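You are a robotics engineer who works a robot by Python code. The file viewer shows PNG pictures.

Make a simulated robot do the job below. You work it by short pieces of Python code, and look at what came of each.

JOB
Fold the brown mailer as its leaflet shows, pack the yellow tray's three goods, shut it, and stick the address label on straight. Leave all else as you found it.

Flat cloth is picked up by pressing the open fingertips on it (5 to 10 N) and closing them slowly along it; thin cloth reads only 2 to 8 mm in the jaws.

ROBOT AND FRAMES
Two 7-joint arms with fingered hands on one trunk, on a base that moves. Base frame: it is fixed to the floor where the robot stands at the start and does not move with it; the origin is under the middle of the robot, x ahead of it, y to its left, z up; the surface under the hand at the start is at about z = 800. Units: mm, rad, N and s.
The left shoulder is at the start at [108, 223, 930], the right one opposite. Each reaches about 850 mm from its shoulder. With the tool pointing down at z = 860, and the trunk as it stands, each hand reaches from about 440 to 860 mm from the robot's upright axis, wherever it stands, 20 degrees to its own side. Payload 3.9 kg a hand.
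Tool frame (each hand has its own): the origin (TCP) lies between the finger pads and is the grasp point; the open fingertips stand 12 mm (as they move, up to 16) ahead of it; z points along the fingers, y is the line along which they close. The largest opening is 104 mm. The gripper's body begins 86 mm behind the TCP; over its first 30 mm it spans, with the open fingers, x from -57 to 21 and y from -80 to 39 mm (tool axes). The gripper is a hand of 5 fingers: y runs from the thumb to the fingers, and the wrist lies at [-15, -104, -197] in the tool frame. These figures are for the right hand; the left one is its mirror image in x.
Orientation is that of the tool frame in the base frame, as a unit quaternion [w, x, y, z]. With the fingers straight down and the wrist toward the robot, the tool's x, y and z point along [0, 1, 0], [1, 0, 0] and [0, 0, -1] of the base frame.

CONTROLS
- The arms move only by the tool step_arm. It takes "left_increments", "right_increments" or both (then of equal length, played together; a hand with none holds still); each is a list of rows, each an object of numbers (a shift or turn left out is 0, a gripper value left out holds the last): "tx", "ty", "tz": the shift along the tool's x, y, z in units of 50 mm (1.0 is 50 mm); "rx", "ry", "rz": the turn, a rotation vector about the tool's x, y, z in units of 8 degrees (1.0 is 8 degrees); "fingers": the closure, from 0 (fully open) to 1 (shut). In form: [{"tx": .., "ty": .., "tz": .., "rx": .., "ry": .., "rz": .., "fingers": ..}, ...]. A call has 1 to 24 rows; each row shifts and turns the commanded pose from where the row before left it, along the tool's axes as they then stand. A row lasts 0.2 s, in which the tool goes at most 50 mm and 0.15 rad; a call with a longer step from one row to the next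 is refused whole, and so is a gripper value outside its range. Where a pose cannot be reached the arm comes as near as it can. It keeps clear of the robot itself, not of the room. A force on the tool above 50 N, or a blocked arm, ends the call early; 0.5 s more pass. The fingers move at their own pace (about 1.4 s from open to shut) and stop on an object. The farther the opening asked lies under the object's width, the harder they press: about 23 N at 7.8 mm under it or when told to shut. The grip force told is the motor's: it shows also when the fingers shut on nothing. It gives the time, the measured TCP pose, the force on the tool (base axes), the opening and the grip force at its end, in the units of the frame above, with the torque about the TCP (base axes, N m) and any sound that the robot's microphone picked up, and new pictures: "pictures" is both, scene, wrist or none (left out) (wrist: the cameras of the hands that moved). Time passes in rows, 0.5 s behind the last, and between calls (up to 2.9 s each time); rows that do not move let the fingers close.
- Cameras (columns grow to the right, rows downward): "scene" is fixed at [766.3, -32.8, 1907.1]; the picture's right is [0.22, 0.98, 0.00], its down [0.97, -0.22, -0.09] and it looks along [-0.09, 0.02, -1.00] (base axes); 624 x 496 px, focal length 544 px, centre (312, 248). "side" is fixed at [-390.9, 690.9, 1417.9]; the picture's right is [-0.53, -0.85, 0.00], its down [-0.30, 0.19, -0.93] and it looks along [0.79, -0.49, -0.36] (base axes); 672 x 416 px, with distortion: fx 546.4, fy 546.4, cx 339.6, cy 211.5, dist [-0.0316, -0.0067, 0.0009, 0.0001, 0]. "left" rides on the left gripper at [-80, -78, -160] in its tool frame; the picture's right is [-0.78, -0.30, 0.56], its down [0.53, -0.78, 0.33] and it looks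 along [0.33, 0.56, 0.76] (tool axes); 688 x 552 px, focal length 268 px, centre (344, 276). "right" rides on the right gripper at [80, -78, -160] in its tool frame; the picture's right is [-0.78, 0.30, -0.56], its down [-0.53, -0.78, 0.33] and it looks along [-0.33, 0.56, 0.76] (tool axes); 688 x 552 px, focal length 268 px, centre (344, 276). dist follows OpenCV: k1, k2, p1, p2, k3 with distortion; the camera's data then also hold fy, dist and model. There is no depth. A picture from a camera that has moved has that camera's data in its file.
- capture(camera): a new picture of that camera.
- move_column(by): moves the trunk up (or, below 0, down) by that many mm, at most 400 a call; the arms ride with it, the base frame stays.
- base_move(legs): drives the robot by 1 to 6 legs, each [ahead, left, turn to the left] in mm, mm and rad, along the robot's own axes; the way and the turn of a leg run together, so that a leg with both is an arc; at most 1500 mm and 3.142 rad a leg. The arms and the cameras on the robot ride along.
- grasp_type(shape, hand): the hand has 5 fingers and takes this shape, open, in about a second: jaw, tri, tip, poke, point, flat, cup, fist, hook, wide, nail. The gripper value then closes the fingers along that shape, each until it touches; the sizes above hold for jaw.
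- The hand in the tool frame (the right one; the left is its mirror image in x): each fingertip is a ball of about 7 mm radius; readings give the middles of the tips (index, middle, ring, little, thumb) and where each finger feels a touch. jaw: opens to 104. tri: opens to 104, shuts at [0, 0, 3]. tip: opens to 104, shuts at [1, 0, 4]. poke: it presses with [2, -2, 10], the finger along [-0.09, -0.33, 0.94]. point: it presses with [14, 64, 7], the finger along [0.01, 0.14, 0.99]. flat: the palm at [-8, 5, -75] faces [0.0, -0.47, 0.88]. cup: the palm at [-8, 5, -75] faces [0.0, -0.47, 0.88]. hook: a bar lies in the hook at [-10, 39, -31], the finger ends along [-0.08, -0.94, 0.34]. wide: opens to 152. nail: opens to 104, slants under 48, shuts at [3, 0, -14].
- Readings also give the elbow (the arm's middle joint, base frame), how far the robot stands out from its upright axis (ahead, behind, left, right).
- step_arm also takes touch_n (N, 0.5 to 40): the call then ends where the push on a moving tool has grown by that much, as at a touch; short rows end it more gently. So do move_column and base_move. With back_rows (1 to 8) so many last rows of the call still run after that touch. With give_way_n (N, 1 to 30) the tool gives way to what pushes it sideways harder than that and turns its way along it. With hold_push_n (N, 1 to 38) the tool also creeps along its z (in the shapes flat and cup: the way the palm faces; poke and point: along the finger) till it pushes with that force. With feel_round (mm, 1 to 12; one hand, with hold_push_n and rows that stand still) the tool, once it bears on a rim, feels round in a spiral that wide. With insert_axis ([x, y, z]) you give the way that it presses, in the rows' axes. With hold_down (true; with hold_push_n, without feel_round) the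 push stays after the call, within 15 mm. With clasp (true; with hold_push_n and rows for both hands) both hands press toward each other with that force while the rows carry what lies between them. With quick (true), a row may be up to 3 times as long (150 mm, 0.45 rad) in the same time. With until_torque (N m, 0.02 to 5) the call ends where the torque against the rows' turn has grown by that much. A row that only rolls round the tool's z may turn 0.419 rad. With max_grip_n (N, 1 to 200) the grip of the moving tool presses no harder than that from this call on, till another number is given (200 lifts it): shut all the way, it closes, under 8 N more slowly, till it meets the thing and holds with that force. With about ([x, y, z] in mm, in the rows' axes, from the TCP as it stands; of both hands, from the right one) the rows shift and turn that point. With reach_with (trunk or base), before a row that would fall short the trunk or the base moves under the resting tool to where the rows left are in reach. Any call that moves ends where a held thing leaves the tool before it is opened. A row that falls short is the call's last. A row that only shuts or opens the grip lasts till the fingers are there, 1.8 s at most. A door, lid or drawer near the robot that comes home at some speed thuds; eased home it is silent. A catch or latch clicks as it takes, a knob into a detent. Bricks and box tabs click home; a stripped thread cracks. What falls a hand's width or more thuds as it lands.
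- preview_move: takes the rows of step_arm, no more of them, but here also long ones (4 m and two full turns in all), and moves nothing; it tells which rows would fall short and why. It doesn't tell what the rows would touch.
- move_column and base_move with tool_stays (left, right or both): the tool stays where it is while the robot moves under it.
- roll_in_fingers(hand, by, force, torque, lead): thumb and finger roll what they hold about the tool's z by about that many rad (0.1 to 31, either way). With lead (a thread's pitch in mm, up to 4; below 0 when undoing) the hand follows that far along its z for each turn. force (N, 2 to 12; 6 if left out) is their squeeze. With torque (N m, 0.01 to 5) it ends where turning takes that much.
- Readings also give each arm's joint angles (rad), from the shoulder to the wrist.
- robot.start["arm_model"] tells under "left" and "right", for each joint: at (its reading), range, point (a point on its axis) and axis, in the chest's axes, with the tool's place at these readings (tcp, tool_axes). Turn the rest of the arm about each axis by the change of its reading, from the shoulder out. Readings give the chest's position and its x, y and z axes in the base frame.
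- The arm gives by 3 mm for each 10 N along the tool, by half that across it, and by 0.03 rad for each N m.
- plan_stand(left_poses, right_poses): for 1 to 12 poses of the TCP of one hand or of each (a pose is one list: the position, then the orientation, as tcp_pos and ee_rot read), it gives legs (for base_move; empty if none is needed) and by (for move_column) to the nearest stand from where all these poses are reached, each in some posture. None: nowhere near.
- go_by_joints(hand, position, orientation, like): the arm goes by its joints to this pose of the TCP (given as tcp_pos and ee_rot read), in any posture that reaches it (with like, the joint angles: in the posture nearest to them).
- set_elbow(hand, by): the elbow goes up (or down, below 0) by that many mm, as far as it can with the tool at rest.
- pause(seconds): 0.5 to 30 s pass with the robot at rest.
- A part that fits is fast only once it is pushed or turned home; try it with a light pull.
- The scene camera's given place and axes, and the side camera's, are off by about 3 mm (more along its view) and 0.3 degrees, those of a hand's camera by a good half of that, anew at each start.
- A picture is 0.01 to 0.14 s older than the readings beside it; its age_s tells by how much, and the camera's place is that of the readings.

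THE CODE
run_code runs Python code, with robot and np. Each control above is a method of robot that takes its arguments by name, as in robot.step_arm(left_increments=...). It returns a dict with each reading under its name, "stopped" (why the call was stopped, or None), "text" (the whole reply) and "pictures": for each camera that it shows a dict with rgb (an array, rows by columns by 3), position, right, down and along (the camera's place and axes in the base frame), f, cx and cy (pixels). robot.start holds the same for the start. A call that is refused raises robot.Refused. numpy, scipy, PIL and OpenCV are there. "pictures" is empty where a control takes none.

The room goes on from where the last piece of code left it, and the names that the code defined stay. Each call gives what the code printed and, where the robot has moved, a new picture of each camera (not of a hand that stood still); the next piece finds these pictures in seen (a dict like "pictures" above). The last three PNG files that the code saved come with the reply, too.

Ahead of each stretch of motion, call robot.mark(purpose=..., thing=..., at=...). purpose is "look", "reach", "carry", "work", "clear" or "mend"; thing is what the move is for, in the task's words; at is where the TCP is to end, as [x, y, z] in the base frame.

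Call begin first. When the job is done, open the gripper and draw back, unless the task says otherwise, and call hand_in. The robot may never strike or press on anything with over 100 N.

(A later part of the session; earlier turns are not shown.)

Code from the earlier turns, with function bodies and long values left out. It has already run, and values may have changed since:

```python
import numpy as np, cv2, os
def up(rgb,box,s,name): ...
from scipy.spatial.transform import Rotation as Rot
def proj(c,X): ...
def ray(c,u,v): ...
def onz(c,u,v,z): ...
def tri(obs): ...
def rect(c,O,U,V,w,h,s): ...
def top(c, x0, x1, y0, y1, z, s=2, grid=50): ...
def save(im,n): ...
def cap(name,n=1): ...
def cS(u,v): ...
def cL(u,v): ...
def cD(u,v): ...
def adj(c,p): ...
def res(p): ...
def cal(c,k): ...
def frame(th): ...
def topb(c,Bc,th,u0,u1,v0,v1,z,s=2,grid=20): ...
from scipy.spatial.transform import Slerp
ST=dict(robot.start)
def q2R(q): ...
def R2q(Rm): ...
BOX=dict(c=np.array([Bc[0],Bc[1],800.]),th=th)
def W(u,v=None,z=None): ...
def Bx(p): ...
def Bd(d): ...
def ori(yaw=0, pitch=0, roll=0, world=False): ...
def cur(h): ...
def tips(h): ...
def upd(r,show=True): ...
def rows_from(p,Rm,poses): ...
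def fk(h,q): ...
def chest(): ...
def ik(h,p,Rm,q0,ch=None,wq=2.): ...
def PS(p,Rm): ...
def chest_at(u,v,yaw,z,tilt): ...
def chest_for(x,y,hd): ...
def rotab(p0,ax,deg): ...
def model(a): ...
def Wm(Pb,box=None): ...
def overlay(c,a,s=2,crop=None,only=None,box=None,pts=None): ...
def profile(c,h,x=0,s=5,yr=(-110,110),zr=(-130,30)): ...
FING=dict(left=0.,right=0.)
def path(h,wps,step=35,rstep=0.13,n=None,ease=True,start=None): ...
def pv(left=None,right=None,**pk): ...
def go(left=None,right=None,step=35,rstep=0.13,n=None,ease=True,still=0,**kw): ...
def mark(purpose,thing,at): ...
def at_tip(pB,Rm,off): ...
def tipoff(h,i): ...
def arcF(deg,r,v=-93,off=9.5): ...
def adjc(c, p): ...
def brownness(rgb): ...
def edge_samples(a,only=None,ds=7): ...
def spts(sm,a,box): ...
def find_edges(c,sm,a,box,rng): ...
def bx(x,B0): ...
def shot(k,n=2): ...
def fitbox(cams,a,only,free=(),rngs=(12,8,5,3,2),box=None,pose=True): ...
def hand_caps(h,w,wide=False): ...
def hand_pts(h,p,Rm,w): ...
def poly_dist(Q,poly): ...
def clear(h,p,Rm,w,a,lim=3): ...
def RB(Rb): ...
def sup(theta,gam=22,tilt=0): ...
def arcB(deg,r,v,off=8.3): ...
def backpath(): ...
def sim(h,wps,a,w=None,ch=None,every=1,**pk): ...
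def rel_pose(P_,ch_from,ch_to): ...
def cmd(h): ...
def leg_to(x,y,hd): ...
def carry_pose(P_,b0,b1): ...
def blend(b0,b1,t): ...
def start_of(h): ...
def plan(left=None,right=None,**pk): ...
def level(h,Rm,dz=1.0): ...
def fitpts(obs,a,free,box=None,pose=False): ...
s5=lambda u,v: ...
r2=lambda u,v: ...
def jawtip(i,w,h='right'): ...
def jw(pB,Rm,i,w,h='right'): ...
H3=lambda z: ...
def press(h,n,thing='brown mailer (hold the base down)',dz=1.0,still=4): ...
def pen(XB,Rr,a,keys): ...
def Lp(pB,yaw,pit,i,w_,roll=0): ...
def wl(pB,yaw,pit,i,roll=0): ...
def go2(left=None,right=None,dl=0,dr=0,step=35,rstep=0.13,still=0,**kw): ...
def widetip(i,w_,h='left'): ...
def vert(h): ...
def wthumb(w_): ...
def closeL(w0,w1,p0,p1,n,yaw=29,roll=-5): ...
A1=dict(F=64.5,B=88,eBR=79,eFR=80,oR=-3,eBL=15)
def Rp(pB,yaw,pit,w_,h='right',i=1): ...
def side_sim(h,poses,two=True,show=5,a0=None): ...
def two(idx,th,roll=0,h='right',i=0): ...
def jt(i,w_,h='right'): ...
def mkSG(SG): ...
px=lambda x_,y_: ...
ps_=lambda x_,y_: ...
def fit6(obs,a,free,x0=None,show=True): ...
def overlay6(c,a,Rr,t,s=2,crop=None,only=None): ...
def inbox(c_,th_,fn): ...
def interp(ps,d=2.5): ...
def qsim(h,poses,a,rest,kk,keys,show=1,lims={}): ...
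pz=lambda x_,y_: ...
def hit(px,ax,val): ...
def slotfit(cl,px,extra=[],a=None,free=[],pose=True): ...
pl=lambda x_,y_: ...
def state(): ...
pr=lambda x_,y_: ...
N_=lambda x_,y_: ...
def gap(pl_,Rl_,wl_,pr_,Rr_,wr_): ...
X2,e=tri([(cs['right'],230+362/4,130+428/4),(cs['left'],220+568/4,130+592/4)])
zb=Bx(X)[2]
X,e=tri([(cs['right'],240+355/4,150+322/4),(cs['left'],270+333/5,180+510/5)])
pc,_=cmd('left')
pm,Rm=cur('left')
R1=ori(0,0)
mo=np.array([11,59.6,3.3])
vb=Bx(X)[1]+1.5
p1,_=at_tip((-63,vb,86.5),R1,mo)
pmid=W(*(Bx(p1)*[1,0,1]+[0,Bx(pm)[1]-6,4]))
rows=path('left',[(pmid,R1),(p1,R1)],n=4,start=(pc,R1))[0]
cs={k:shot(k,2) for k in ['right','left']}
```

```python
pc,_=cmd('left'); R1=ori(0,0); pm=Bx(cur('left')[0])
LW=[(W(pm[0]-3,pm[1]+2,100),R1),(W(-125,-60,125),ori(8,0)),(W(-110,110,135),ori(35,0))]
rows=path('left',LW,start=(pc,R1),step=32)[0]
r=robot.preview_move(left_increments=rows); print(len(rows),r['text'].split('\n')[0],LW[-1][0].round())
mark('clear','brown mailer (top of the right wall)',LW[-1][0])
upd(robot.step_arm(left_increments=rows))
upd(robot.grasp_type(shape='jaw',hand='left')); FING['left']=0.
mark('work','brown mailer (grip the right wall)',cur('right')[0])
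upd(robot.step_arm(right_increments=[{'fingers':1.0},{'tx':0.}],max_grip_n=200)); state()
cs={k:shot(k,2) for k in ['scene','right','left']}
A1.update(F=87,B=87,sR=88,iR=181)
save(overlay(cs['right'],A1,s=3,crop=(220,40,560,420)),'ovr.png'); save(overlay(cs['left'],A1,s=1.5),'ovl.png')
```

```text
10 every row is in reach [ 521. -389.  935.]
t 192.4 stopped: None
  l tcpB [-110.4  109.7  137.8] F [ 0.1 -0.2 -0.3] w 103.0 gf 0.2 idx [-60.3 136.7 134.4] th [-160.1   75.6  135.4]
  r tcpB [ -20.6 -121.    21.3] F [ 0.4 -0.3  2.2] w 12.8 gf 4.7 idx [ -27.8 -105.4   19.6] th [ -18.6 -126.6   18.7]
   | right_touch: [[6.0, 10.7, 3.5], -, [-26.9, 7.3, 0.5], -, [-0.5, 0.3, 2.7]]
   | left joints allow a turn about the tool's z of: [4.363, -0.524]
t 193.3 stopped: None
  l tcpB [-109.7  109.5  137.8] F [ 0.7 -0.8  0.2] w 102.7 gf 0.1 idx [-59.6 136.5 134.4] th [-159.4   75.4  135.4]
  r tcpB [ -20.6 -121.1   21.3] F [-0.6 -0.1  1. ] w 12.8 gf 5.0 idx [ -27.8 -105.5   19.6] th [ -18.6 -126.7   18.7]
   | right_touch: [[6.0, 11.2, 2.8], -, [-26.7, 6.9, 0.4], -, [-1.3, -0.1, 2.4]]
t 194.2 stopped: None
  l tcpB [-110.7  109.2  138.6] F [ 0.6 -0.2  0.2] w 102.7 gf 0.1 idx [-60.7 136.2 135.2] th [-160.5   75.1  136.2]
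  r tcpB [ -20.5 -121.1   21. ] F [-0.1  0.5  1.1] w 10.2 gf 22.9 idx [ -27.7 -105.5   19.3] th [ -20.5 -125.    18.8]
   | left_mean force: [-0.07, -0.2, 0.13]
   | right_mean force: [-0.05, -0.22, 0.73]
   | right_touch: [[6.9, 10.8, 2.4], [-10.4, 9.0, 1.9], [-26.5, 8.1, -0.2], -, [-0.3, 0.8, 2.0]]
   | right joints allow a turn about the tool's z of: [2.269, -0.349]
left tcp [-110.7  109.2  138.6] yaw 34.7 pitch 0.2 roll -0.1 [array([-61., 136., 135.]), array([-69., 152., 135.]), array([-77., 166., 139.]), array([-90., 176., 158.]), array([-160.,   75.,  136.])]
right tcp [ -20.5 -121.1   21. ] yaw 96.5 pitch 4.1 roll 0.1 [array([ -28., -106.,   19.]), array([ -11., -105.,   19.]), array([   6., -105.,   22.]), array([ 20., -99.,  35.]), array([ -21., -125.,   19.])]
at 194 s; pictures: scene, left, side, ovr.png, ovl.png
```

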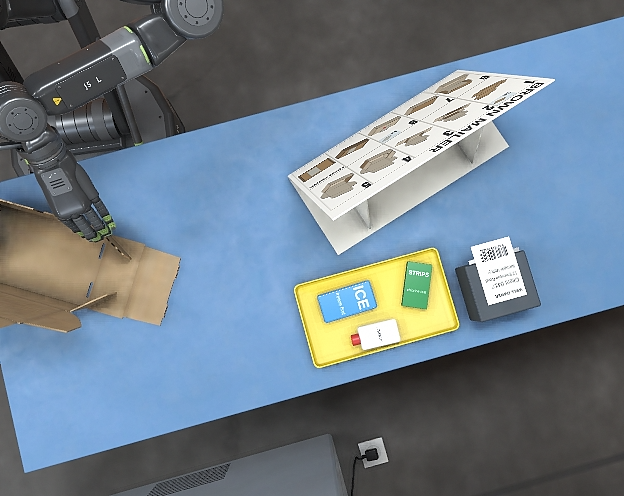

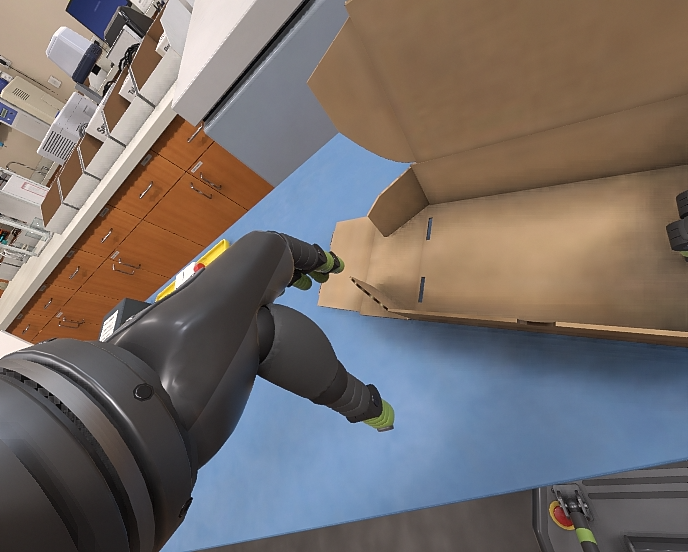

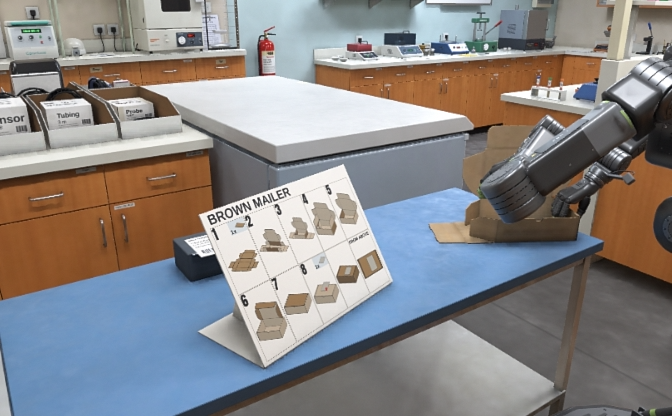

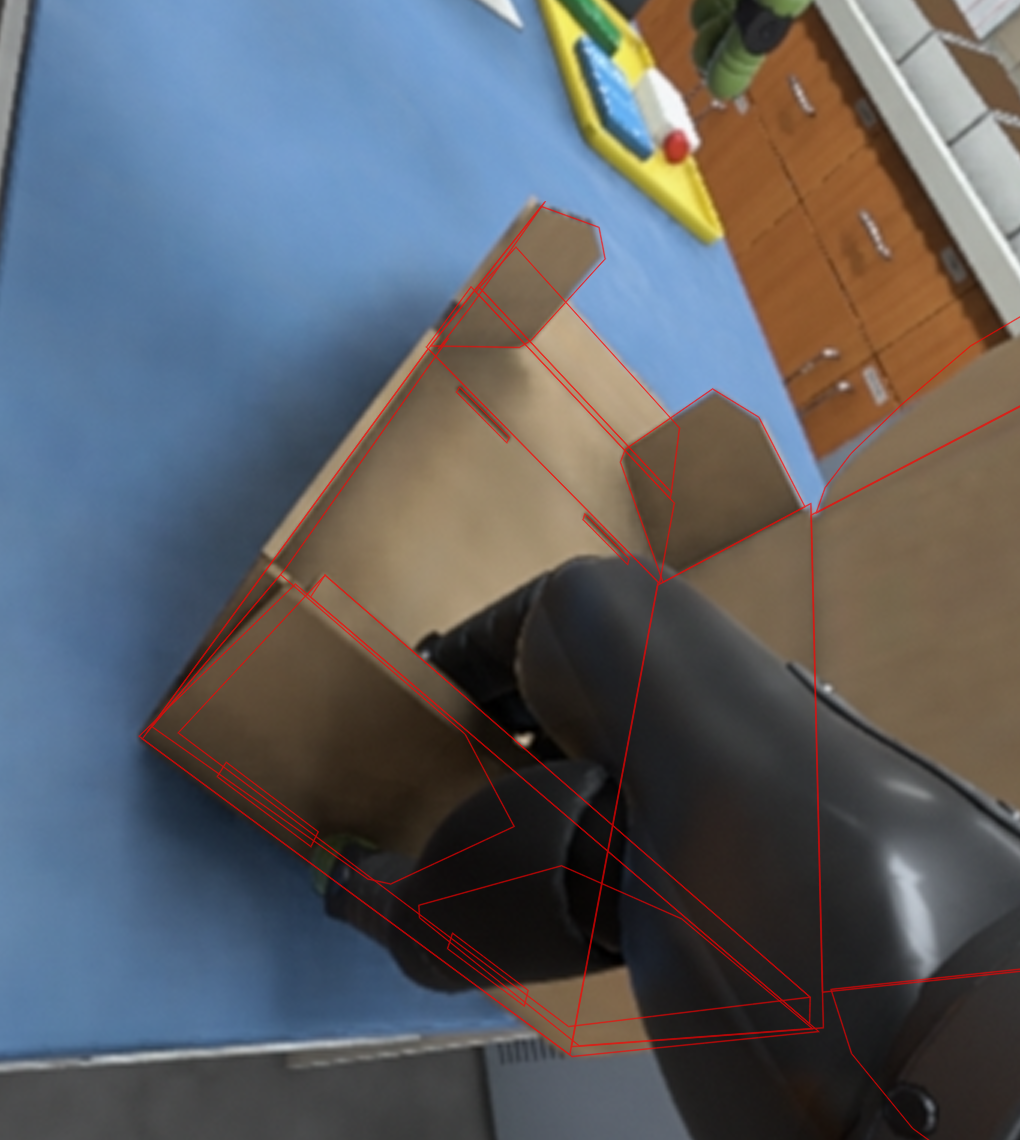

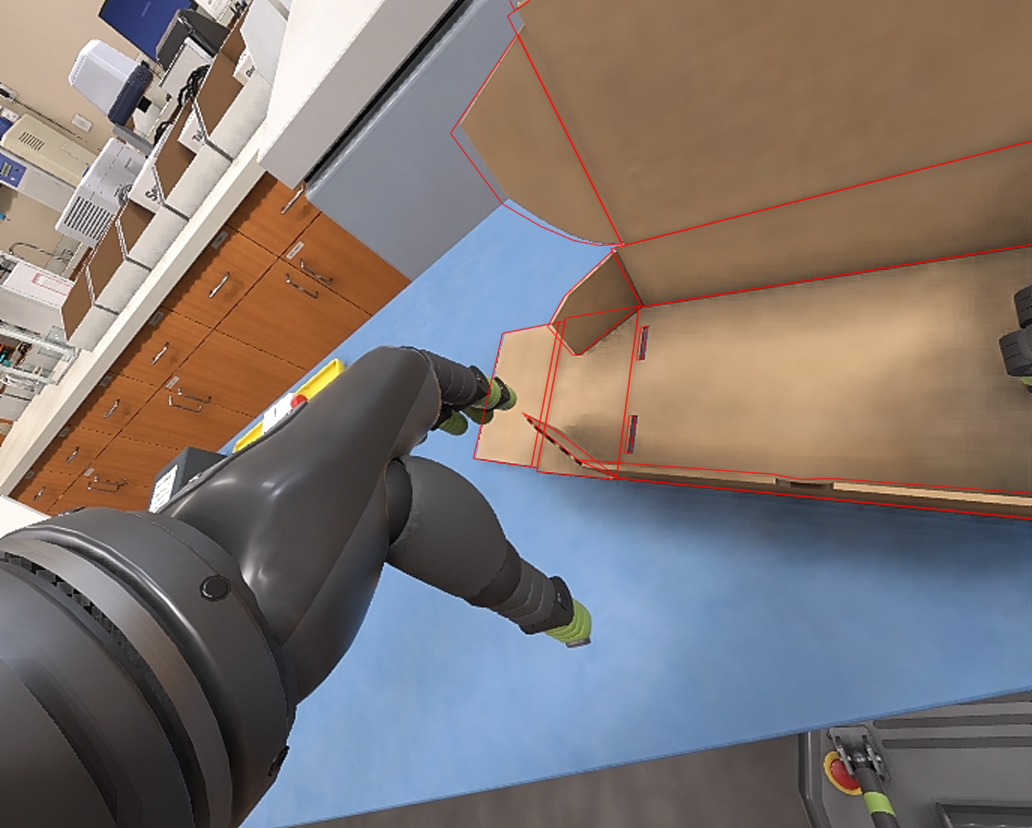

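```python
TB=dict(c=np.array([450,-505,800.4]),th=np.radians(14.))
def chk(stand,dz,h,poses,q0=None):
    cp,cR=chest_for(*stand); ch=(cp+[0,0,dz],cR); q=np.array(ST[h+'_joint angles']) if q0 is None else q0; p0,R0_=poses[0][:2]
    for i,(p_,R_) in enumerate([x[:2] for x in poses]):
        SL=Slerp([0,1],Rot.from_matrix([R0_,R_]))
        for t in(.25,.5,.75,1): q,e,pts=ik(h,p0+(p_-p0)*t,SL(t).as_matrix(),q,ch,wq=.5)
        p0,R0_=p_,R_; print(' ',h[0],i,round(e,1),q.round(1),'elbow',pts[3].round(),'wrist',pts[5].round())
    return q
def Lposes():
    return [(W(0,205,58),ori(3,0)),(W(0,100,58),ori(3,0)),(W(-20,230,90),ori(-25,15)),jw((-50,295,20),ori(-55,48),1,104,'left'),jw((-44,250,-24),ori(-60,50),1,104,'left'),jw((-25,217,78),ori(-80,52),1,88,'left'),jw((-10,120,114),ori(-90,50),1,62,'left'),(W(-20,115,25),ori(-90,3))]
for stand,dz in[((25,-565,np.radians(10)),0),((25,-565,np.radians(10)),-100),((15,-530,np.radians(5)),-100)]:
    print(stand,dz)
    chk(stand,dz,'left',inbox(TB['c'],TB['th'],Lposes))
    chk(stand,dz,'right',[cur('right')]+inbox(TB['c'],TB['th'],lambda:[(W(-21,-119,21),ori(96,4)),(W(-15,-95,10),ori(90,-6))]))
```

```text
(25, -565, np.float64(0.17453292519943295)) 0
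  l 0 0.0 [ 0.4  0.7 -0.9  2.   0.2 -1.4  1.1] elbow [  70. -121. 1041.] wrist [ 296. -322. 1056.]
  l 1 0.0 [ 0.5  0.4 -1.   1.9  0.1 -1.5  1.1] elbow [ 126. -198. 1007.] wrist [ 322. -424. 1056.]
  l 2 0.0 [ 0.3  1.1 -0.9  2.2  0.1 -0.7  1. ] elbow [   7.  -49. 1125.] wrist [ 229. -243. 1054.]
  l 3 0.0 [-0.2  0.8 -0.5  1.2 -0.2  1.   0.7] elbow [ -68. -111. 1048.] wrist [138. -58. 832.]
  l 4 0.0 [ 0.   0.7 -0.6  0.9 -0.3  1.2  0.7] elbow [ -17. -146. 1009.] wrist [170. -84. 779.]
  l 5 0.0 [ 0.2  0.8 -0.7  1.1 -0.4  1.3  1. ] elbow [  26. -103. 1049.] wrist [273. -66. 879.]
  l 6 0.0 [ 0.4  0.7 -0.8  1.3 -0.6  1.2  1.2] elbow [  78. -115. 1050.] wrist [ 356. -151.  934.]
  l 7 0.0 [ 0.8  0.7 -1.3  1.6 -1.6  0.8  2.2] elbow [ 155. -111. 1102.] wrist [ 390. -283. 1017.]
  r 0 0.0 [ 1.3  0.8 -2.1  1.6  1.5 -0.2 -0.2] elbow [ 342. -956. 1199.] wrist [ 459. -750. 1011.]
  r 1 0.0 [ 1.1  0.7 -1.6  1.4  2.1 -0.9 -1.5] elbow [ 336. -936. 1147.] wrist [ 513. -731. 1011.]
  r 2 0.0 [ 1.2  0.6 -1.8  1.4  1.8 -0.7 -1. ] elbow [ 357. -907. 1163.] wrist [ 493. -678. 1017.]
(25, -565, np.float64(0.17453292519943295)) -100
  l 0 0.0 [ 0.6  0.8 -0.8  2.2  0.4 -1.6  1.1] elbow [ 101. -109.  966.] wrist [ 296. -322. 1056.]
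  l 1 0.0 [ 0.7  0.4 -1.   2.1  0.2 -1.8  1.1] elbow [ 170. -189.  939.] wrist [ 322. -424. 1056.]
  l 2 0.0 [ 0.4  1.2 -0.8  2.4  0.5 -0.9  0.9] elbow [   9.  -34. 1061.] wrist [ 229. -243. 1054.]
  l 3 21.8 [ 1.2  1.2 -2.6  1.7 -2.  -1.2  3. ] elbow [  50.  -24. 1117.] wrist [123. -80. 828.]
  l 4 17.2 [ 1.1  1.  -2.6  1.5 -2.  -1.3  3. ] elbow [ 111.  -51. 1076.] wrist [ 157. -100.  781.]
  l 5 70.4 [ 1.4  1.1 -2.6  1.7 -2.2 -1.1  3. ] elbow [ 102.  -35. 1130.] wrist [ 212. -117.  860.]
  l 6 73.8 [ 1.6  0.9 -2.6  1.9 -2.  -0.9  3. ] elbow [ 161.  -60. 1166.] wrist [ 280. -200.  925.]
  l 7 0.0 [ 1.6  0.8 -2.1  1.8 -1.1  0.5  2.3] elbow [ 205.  -90. 1160.] wrist [ 390. -283. 1017.]
  r 0 0.0 [ 1.5  0.9 -2.   1.8  1.5 -0.4 -0.1] elbow [ 328. -988. 1146.] wrist [ 459. -750. 1011.]
  r 1 0.0 [ 1.3  0.8 -1.7  1.6  2.1 -0.9 -1.3] elbow [ 340. -962. 1105.] wrist [ 513. -731. 1011.]
  r 2 0.0 [ 1.4  0.7 -1.8  1.6  1.8 -0.8 -0.9] elbow [ 362. -930. 1122.] wrist [ 493. -678. 1017.]
(15, -530, np.float64(0.08726646259971647)) -100
  l 0 0.0 [ 0.5  0.7 -0.8  2.2  0.3 -1.7  1.1] elbow [130. -88. 960.] wrist [ 296. -322. 1056.]
  l 1 0.0 [ 0.7  0.4 -1.   2.1  0.2 -1.9  1.2] elbow [ 194. -177.  936.] wrist [ 322. -424. 1056.]
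  l 2 0.0 [ 0.4  1.2 -0.8  2.4  0.4 -1.   1. ] elbow [  45.   -2. 1055.] wrist [ 229. -243. 1054.]
  l 3 4.6 [ 1.2  1.3 -2.6  1.7 -2.  -1.1  3. ] elbow [  74.   10. 1119.] wrist [134. -63. 831.]
  l 4 0.7 [ 1.1  1.  -2.6  1.5 -1.9 -1.3  3. ] elbow [ 139.  -23. 1074.] wrist [169. -85. 779.]
  l 5 54.8 [ 1.4  1.1 -2.6  1.8 -2.2 -1.1  3. ] elbow [ 125.   -3. 1132.] wrist [ 224. -105.  864.]
  l 6 59.3 [ 1.6  0.9 -2.6  1.9 -2.  -0.8  3. ] elbow [ 188.  -34. 1166.] wrist [ 292. -189.  928.]
  l 7 0.0 [ 1.6  0.8 -2.2  1.8 -1.2  0.4  2.4] elbow [ 237.  -74. 1173.] wrist [ 390. -283. 1017.]
  r 0 0.0 [ 1.3  0.9 -1.7  1.7  1.6 -0.6 -0.4] elbow [ 280. -972. 1114.] wrist [ 459. -750. 1011.]
  r 1 0.0 [ 1.2  0.7 -1.6  1.5  2.1 -1.1 -1.4] elbow [ 302. -935. 1087.] wrist [ 513. -731. 1011.]
  r 2 0.0 [ 1.3  0.7 -1.7  1.5  1.8 -1.  -1. ] elbow [ 321. -913. 1101.] wrist [ 493. -678. 1017.]
at 194 s; pictures: none, as the robot has not moved
```

```python
leg=leg_to(25,-565,np.radians(10)); print(leg)
mark('reach','brown mailer (stand for its left side)',cur('right')[0])
upd(robot.base_move(legs=[leg],tool_stays='right')); print(ST['robot x, y, heading']); state()
pR,RR=cur('right'); dth=TB['th']-BOX['th']
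pe=TB['c']+Rot.from_euler('z',dth).apply(pR-BOX['c']); pe[2]=pR[2]; Re=Rot.from_euler('z',dth).as_matrix()@RR
print(pR.round(),pe.round(),cur('left')[0].round())
lp=inbox(TB['c'],TB['th'],lambda:(W(-8,215,110),ori(3,0),1-88/104))
o=plan(left=[lp],right=[(pe,Re)],rstep=.07); r=robot.preview_move(**{h_+'_increments':v[0] for h_,v in o.items()}); print(len(o['left'][0]),r['text'].split('\n')[0])
```

```text
[-111.20798566117453, 22.420349447076628, 0.2582305614949788]
t 197.2 stopped: None
  l tcpB [-314.   122.8  138.2] F [-0.1 -0.7  0.5] w 102.7 gf 0.1 idx [-272.4  161.6  134.7] th [-353.4   77.2  136. ]
  r tcpB [ -18.1 -120.2   20.9] F [-0.8 -0.6  1.4] w 10.7 gf 22.8 idx [ -25.3 -104.6   19.2] th [ -18.2 -124.    18.7]
   | right_touch: [[7.5, 10.5, 3.2], [-10.4, 8.9, 2.1], [-26.2, 7.9, 0.9], -, [0.1, 1.2, 1.9]]
[29.1, -570.2, 0.173]
left tcp [-314.   122.8  138.2] yaw 49.4 pitch 0.1 roll -0.1 [array([-272.,  162.,  135.]), array([-284.,  175.,  134.]), array([-296.,  186.,  138.]), array([-311.,  193.,  157.]), array([-353.,   77.,  136.])]
right tcp [ -18.1 -120.2   20.9] yaw 96.5 pitch 4.3 roll 0.4 [array([ -25., -105.,   19.]), array([ -10., -105.,   19.]), array([   8., -104.,   22.]), array([ 22., -98.,  35.]), array([ -18., -124.,   19.])]
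[ 492. -635.  821.] [ 461. -626.  821.] [ 347. -281.  939.]
12 every row is in reach
at 197 s; pictures: scene, left, side
```

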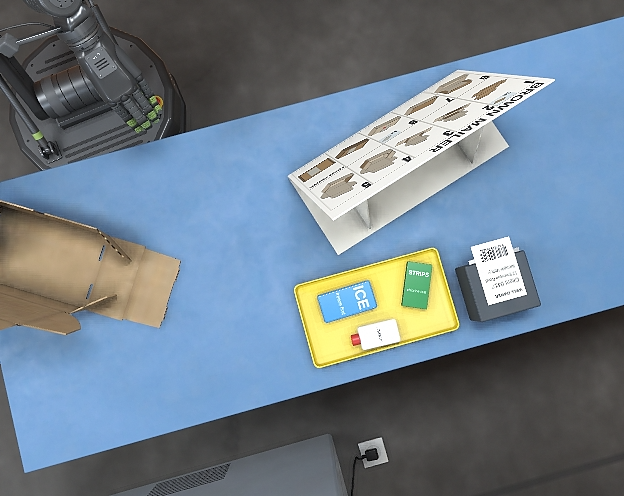

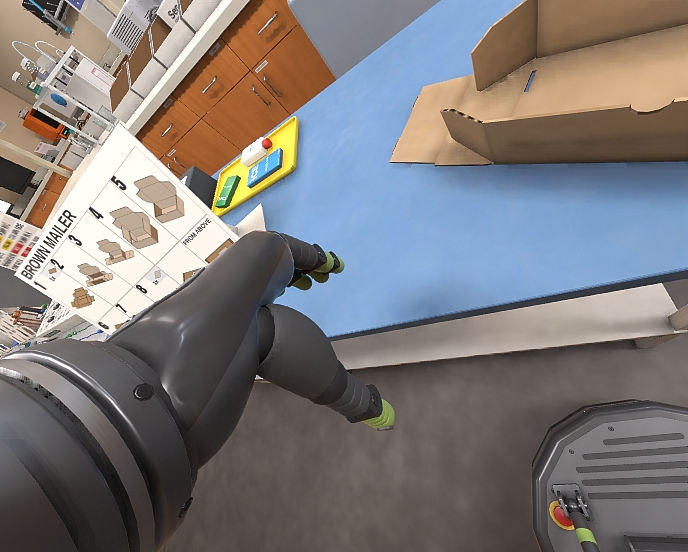

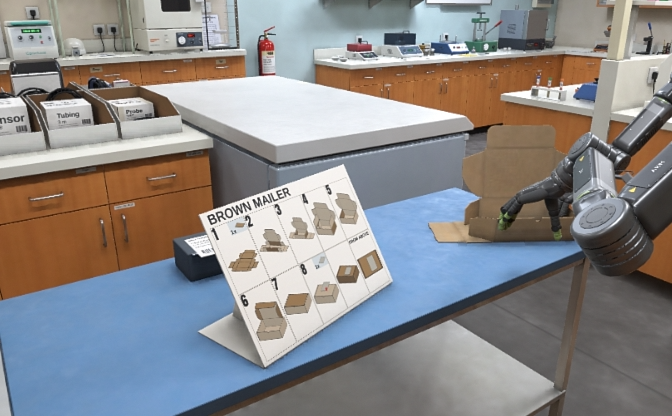

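```python
import time, inspect
state()
print(BOX, TB, A1)
print(lp, pe, Re)
```

```text
left tcp [-314.   122.8  138.2] yaw 49.4 pitch 0.1 roll -0.1 [array([-272.,  162.,  135.]), array([-284.,  175.,  134.]), array([-296.,  186.,  138.]), array([-311.,  193.,  157.]), array([-353.,   77.,  136.])]
right tcp [ -18.1 -120.2   20.9] yaw 96.5 pitch 4.3 roll 0.4 [array([ -25., -105.,   19.]), array([ -10., -105.,   19.]), array([   8., -104.,   22.]), array([ 22., -98.,  35.]), array([ -18., -124.,   19.])]
{'c': array([ 564.99052804, -538.01220403,  800.4       ]), 'th': np.float64(-0.4956257413274042)} {'c': array([ 450. , -505. ,  800.4]), 'th': np.float64(0.24434609527920614)} {'F': 87, 'B': 87, 'eBR': 90, 'eFR': 90, 'oR': 90, 'eBL': np.float64(41.165799056801866), 'iR': 181, 'eFL': np.float64(30.500593625361336), 'sR': 88}
(array([ 390.22442664, -298.32179402,  910.4       ]), array([[-0.2923717 ,  0.95630476,  0.        ],
       [ 0.95630476,  0.2923717 ,  0.        ],
       [ 0.        ,  0.        , -1.        ]]), 0.15384615384615385) [ 461.48666307 -625.98066782  821.3       ] [[-0.93672852 -0.34861394 -0.03174896]
 [-0.35000153  0.93433064  0.06726947]
 [ 0.00621296  0.07412542 -0.99722957]]
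at 197 s; pictures: none, as the robot has not moved
```

```python
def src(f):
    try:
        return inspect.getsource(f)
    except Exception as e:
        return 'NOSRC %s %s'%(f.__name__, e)
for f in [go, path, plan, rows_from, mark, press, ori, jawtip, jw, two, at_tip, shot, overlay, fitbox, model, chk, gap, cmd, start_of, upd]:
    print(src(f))
for k in ['scene','side','right']:
    c=shot(k)
    save(c['rgb'],k+'_now') if False else None
```

```text
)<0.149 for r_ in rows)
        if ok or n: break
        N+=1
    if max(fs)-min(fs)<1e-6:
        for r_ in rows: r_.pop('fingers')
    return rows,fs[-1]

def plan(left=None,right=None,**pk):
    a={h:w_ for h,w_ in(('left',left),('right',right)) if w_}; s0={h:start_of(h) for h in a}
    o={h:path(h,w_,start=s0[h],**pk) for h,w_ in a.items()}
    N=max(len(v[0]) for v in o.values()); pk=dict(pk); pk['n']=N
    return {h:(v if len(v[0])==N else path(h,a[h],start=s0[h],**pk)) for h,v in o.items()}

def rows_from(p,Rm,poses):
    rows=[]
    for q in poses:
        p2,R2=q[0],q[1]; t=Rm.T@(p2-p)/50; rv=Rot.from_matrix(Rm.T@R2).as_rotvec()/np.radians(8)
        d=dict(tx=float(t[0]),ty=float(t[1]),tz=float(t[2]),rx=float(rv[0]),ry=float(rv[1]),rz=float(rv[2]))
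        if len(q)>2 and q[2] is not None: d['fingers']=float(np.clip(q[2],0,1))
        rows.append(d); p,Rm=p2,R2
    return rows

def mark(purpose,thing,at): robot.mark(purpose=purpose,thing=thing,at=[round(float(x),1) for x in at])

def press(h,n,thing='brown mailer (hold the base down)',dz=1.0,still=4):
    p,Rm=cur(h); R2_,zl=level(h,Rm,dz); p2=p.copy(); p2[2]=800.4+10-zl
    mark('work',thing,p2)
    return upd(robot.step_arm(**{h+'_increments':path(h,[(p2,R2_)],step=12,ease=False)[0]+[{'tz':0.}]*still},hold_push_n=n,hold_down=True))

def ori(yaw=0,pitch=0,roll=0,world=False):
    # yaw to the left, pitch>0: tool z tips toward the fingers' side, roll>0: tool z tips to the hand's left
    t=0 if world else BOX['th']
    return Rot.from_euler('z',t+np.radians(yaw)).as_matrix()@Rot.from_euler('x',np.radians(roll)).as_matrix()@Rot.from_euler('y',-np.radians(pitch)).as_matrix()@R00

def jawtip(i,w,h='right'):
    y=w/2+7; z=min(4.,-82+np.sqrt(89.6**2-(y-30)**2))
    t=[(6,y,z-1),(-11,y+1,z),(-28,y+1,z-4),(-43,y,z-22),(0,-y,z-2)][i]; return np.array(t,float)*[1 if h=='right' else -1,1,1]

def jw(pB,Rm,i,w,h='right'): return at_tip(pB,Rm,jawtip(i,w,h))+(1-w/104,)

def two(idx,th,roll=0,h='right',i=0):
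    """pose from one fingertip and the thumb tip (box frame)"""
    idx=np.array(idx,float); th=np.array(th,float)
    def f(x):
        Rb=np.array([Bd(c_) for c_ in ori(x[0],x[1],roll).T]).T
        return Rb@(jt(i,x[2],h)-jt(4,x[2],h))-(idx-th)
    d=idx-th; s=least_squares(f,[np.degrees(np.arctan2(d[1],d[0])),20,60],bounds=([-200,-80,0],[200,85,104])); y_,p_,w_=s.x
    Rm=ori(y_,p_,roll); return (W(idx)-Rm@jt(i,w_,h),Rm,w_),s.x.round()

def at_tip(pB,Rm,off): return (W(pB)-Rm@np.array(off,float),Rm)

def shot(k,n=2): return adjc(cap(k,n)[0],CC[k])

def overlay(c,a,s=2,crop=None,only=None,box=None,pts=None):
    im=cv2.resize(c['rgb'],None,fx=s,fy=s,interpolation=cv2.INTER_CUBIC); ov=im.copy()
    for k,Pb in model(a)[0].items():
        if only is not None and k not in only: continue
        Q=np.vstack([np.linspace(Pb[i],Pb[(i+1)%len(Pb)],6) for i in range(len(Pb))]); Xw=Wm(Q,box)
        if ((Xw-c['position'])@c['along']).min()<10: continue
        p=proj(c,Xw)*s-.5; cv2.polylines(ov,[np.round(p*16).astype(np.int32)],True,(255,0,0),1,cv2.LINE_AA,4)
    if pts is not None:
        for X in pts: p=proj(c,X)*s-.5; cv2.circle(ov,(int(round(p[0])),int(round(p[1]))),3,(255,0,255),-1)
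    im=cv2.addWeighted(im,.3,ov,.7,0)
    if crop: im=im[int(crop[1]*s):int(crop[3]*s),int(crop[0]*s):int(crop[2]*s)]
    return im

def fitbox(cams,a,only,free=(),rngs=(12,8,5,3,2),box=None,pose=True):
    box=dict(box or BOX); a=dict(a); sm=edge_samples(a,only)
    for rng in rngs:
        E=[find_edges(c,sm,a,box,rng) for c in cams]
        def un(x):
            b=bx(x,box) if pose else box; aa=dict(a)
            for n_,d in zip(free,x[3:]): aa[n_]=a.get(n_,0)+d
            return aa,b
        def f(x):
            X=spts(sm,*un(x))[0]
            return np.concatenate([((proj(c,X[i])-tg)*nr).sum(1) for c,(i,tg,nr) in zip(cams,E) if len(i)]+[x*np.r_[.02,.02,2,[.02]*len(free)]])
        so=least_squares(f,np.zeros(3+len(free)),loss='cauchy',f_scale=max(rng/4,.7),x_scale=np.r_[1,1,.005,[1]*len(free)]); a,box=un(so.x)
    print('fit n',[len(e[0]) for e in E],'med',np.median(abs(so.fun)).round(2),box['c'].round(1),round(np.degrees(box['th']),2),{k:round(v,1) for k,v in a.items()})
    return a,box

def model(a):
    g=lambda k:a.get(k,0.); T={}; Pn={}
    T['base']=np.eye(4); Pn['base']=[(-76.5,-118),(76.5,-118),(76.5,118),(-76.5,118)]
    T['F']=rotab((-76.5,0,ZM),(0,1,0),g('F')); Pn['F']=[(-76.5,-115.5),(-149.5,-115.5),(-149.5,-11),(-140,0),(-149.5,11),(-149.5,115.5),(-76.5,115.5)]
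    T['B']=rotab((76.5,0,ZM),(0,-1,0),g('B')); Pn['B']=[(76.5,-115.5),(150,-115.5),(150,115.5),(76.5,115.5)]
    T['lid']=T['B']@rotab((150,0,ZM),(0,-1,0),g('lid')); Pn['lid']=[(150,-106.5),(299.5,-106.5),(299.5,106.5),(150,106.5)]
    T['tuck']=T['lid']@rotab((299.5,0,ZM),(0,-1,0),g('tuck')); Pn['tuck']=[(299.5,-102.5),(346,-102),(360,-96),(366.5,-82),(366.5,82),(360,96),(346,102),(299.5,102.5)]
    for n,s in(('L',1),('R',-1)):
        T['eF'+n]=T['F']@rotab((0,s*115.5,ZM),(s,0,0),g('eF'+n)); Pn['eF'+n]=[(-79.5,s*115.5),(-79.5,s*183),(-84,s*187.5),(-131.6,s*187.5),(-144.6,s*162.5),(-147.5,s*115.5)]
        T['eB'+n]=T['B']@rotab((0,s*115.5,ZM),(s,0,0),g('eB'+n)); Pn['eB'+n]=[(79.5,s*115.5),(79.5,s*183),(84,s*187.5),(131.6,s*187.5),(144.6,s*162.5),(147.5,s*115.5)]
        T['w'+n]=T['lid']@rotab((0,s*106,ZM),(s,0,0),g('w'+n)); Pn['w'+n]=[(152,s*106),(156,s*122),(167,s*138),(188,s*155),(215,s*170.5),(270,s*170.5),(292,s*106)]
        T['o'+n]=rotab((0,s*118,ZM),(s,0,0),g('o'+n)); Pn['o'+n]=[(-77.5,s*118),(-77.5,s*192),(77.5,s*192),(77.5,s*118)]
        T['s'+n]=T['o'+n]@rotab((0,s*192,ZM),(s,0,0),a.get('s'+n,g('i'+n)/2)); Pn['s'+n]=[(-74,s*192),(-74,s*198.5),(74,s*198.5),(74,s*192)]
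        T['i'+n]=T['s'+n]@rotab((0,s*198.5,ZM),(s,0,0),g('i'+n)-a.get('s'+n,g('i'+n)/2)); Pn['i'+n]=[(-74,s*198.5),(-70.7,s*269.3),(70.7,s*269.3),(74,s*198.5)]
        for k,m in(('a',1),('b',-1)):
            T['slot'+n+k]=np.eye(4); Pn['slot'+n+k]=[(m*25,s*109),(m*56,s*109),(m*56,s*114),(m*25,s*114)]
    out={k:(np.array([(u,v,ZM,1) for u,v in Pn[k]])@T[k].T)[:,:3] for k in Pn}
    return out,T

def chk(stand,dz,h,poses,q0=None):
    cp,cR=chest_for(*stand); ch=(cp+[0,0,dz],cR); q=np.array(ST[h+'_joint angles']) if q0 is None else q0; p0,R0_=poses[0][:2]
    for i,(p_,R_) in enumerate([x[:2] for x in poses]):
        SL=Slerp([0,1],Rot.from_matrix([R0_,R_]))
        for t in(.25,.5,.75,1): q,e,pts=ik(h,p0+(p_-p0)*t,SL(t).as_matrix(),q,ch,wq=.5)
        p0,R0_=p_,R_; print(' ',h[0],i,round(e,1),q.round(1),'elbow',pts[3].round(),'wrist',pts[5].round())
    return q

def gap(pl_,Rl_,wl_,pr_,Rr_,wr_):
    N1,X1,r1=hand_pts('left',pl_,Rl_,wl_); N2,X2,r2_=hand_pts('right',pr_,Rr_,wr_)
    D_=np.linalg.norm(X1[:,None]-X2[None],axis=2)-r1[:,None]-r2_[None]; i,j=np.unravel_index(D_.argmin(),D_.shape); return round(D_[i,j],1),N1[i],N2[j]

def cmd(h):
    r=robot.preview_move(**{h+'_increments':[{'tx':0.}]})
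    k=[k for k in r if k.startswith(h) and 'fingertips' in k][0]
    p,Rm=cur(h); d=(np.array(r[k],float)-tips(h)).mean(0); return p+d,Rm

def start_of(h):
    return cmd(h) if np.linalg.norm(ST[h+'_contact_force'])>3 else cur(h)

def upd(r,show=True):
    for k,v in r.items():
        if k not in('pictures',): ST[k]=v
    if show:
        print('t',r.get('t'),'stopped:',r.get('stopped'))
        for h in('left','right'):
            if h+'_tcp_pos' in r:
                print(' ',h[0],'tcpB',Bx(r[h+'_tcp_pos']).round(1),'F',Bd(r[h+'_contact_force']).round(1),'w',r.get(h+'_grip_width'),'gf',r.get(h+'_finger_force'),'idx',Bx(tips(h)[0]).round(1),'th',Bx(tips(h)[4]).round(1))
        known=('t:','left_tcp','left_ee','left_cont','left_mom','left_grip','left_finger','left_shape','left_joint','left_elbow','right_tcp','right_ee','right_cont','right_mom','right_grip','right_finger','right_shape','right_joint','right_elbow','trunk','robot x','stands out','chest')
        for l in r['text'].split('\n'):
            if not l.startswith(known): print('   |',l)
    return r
at 197 s; pictures: none, as the robot has not moved
```

```python
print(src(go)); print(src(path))
cs=shot('scene'); cd=shot('side'); cr=shot('right')
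save(overlay(cs,A1,2),'a'); save(overlay(cd,A1,2),'b'); save(overlay(cr,A1,1.5),'c')
```

```text
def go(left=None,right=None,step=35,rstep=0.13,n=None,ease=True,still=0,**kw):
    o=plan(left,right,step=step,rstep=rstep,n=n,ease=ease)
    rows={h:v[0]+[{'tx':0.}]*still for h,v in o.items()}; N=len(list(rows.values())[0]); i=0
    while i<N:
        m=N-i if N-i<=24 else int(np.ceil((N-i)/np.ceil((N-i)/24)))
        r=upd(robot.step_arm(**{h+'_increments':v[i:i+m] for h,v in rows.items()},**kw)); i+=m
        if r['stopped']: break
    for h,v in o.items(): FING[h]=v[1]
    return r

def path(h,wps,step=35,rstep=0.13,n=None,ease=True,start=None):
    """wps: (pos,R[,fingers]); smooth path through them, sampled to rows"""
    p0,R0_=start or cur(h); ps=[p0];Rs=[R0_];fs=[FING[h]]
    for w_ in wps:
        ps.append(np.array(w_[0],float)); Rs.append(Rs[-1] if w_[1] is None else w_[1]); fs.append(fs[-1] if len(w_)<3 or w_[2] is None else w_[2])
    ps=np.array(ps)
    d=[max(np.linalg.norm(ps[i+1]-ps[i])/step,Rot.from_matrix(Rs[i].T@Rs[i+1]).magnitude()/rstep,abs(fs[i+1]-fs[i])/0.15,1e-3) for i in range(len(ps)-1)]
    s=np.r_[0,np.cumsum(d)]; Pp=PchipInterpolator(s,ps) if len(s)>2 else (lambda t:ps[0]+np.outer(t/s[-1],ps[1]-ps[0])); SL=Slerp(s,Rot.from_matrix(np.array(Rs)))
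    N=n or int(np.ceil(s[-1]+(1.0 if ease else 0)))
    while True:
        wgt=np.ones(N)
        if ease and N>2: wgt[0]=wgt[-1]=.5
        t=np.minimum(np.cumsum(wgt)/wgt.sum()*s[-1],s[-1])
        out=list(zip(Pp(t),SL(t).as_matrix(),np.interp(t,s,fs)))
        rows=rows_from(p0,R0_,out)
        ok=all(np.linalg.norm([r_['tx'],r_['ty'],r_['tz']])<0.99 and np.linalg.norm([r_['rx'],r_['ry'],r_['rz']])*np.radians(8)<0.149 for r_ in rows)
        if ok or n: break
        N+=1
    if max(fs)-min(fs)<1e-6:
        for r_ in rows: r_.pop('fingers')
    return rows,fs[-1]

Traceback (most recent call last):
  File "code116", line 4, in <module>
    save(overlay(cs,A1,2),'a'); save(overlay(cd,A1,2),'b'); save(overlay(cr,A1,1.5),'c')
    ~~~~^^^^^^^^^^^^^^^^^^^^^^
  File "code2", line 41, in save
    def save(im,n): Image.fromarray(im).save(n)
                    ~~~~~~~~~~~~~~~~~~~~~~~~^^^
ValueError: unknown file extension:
at 197 s; pictures: none, as the robot has not moved
```

```python
save(overlay(cs,A1,2),'a.png'); save(overlay(cd,A1,2),'b.png'); save(overlay(cr,A1,1.5),'c.png')
```

```text
at 197 s; pictures: a.png, b.png, c.png
```

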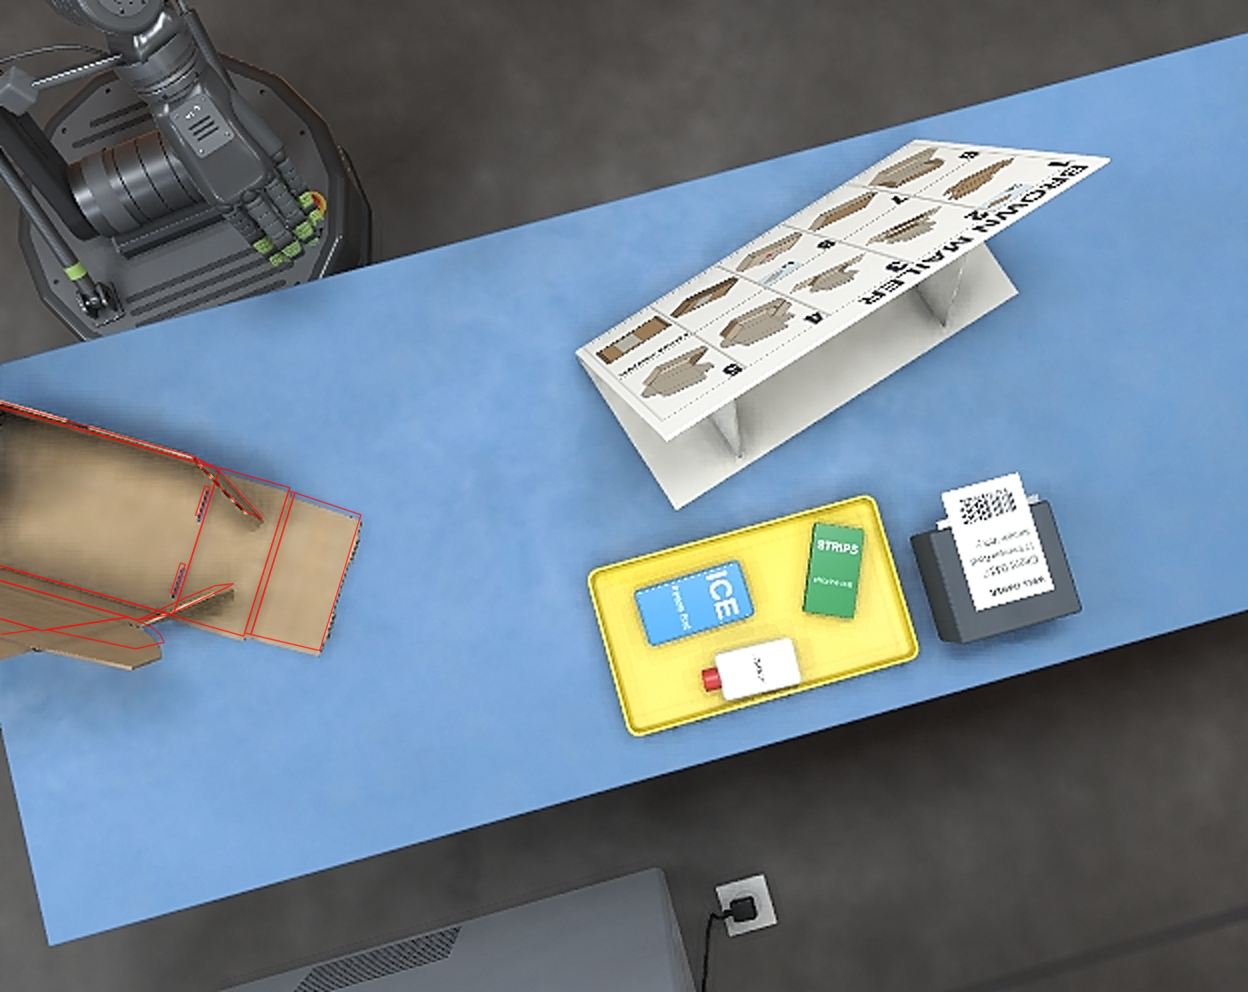

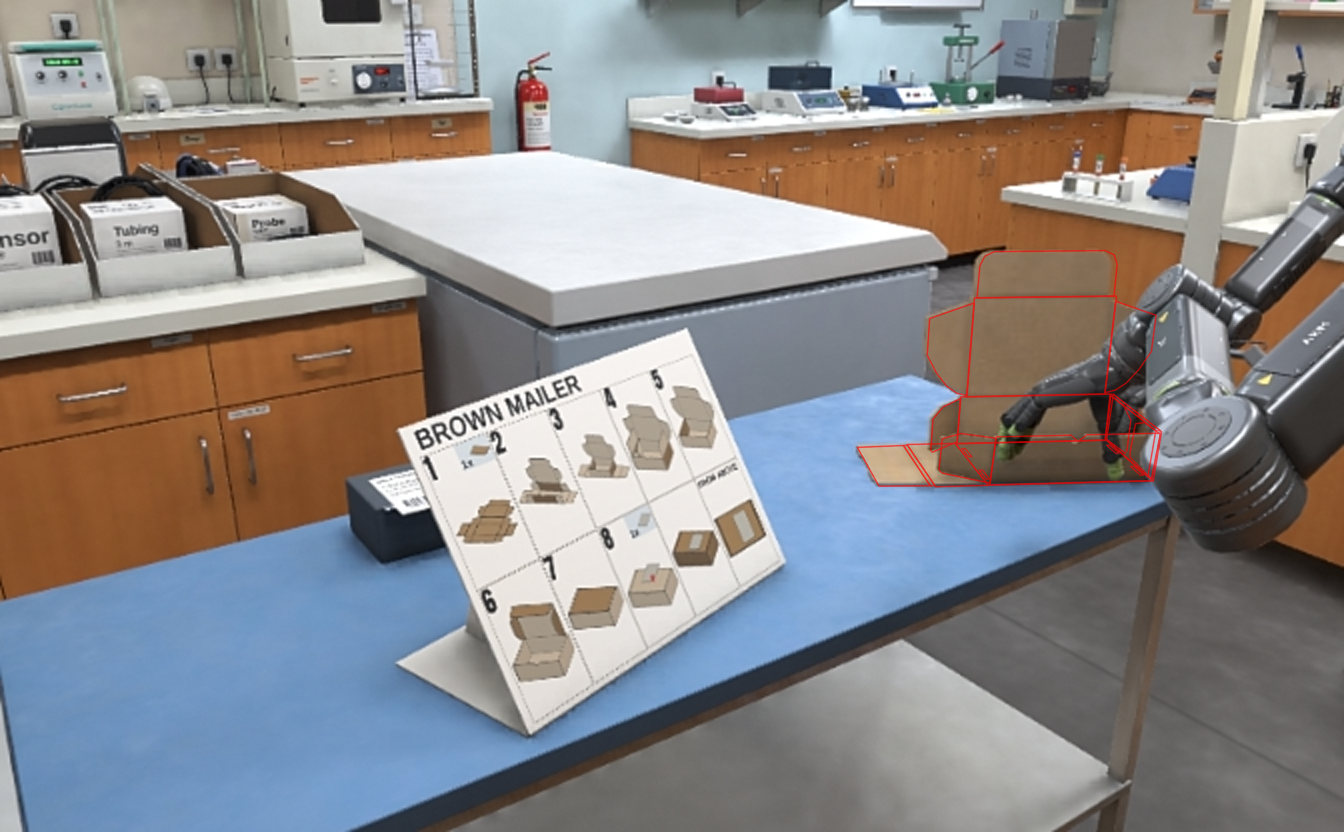

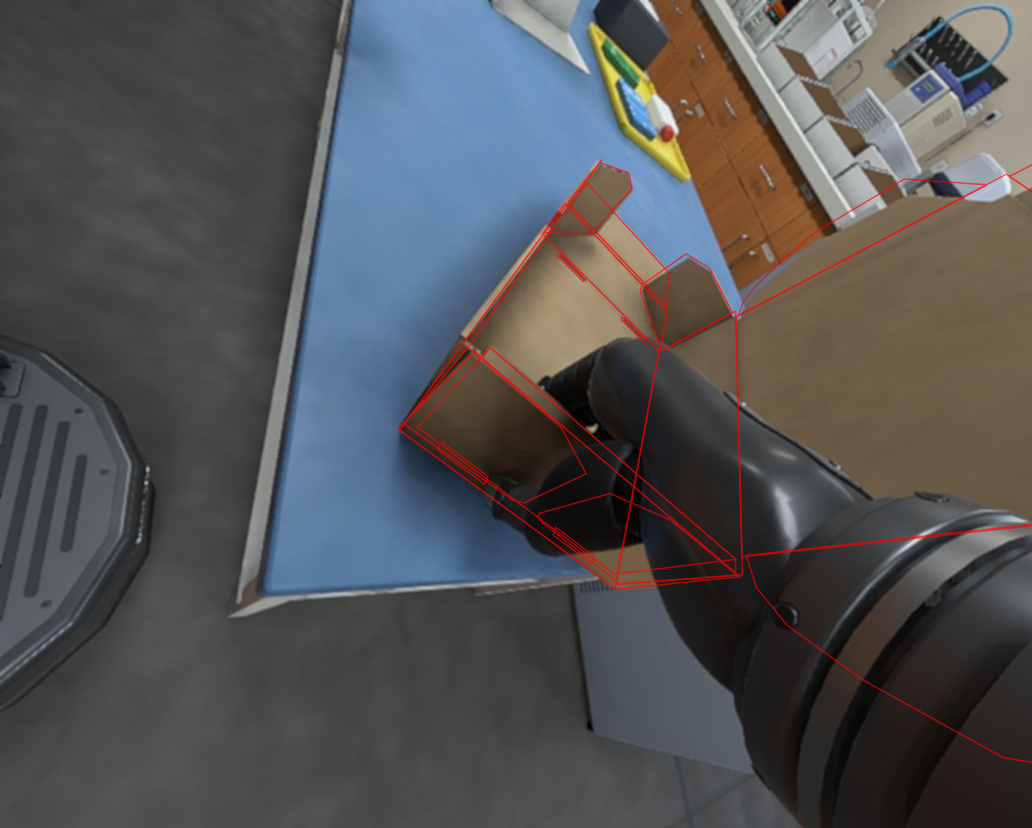

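```python
mark('carry','brown mailer (slide it so the left side panel overhangs the table edge)',pe)
r=go(left=[lp],right=[(pe,Re)],rstep=.07)
BOX=dict(TB); state()
cs=shot('scene'); cd=shot('side'); cr=shot('right'); cl=shot('left')
save(overlay(cs,A1,2,crop=(0,80,300,400)),'a.png'); save(overlay(cl,A1,1.5),'b.png'); save(overlay(cr,A1,1.5),'c.png')
```

```text
t 200.3 stopped: None
  l tcpB [-268.   127.8  110.2] F [0.2 0.8 0. ] w 88.6 gf 0.1 idx [-227.5  161.3  105.9] th [-301.6   93.5  105.8]
  r tcpB [ -50.1 -126.2   22.3] F [ 0.1 -1.4  1.3] w 10.4 gf 22.9 idx [ -65.7 -120.7   19.5] th [ -47.6 -129.1   20.1]
   | right_touch: [[5.9, 11.5, 3.7], [-9.7, 9.1, 2.0], [-27.3, 6.5, -0.5], -, [-1.2, 0.6, 1.5]]
   | left joints allow a turn about the tool's z of: [4.189, -0.698]
   | right joints allow a turn about the tool's z of: [3.665, -4.538]
left tcp [ -8.2 215.3 110.2] yaw 3.2 pitch 0.2 roll 0.1 [array([ 44., 213., 106.]), array([ 41., 229., 106.]), array([ 43., 245., 111.]), array([ 41., 261., 127.]), array([-56., 213., 106.])]
right tcp [ -18.5 -119.3   22.3] yaw 96.2 pitch 4.1 roll 0.3 [array([ -26., -105.,   20.]), array([ -10., -104.,   21.]), array([   8., -104.,   23.]), array([ 22., -98.,  36.]), array([ -19., -123.,   20.])]
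at 200 s; pictures: scene, right, left, side, a.png, b.png, c.png
```

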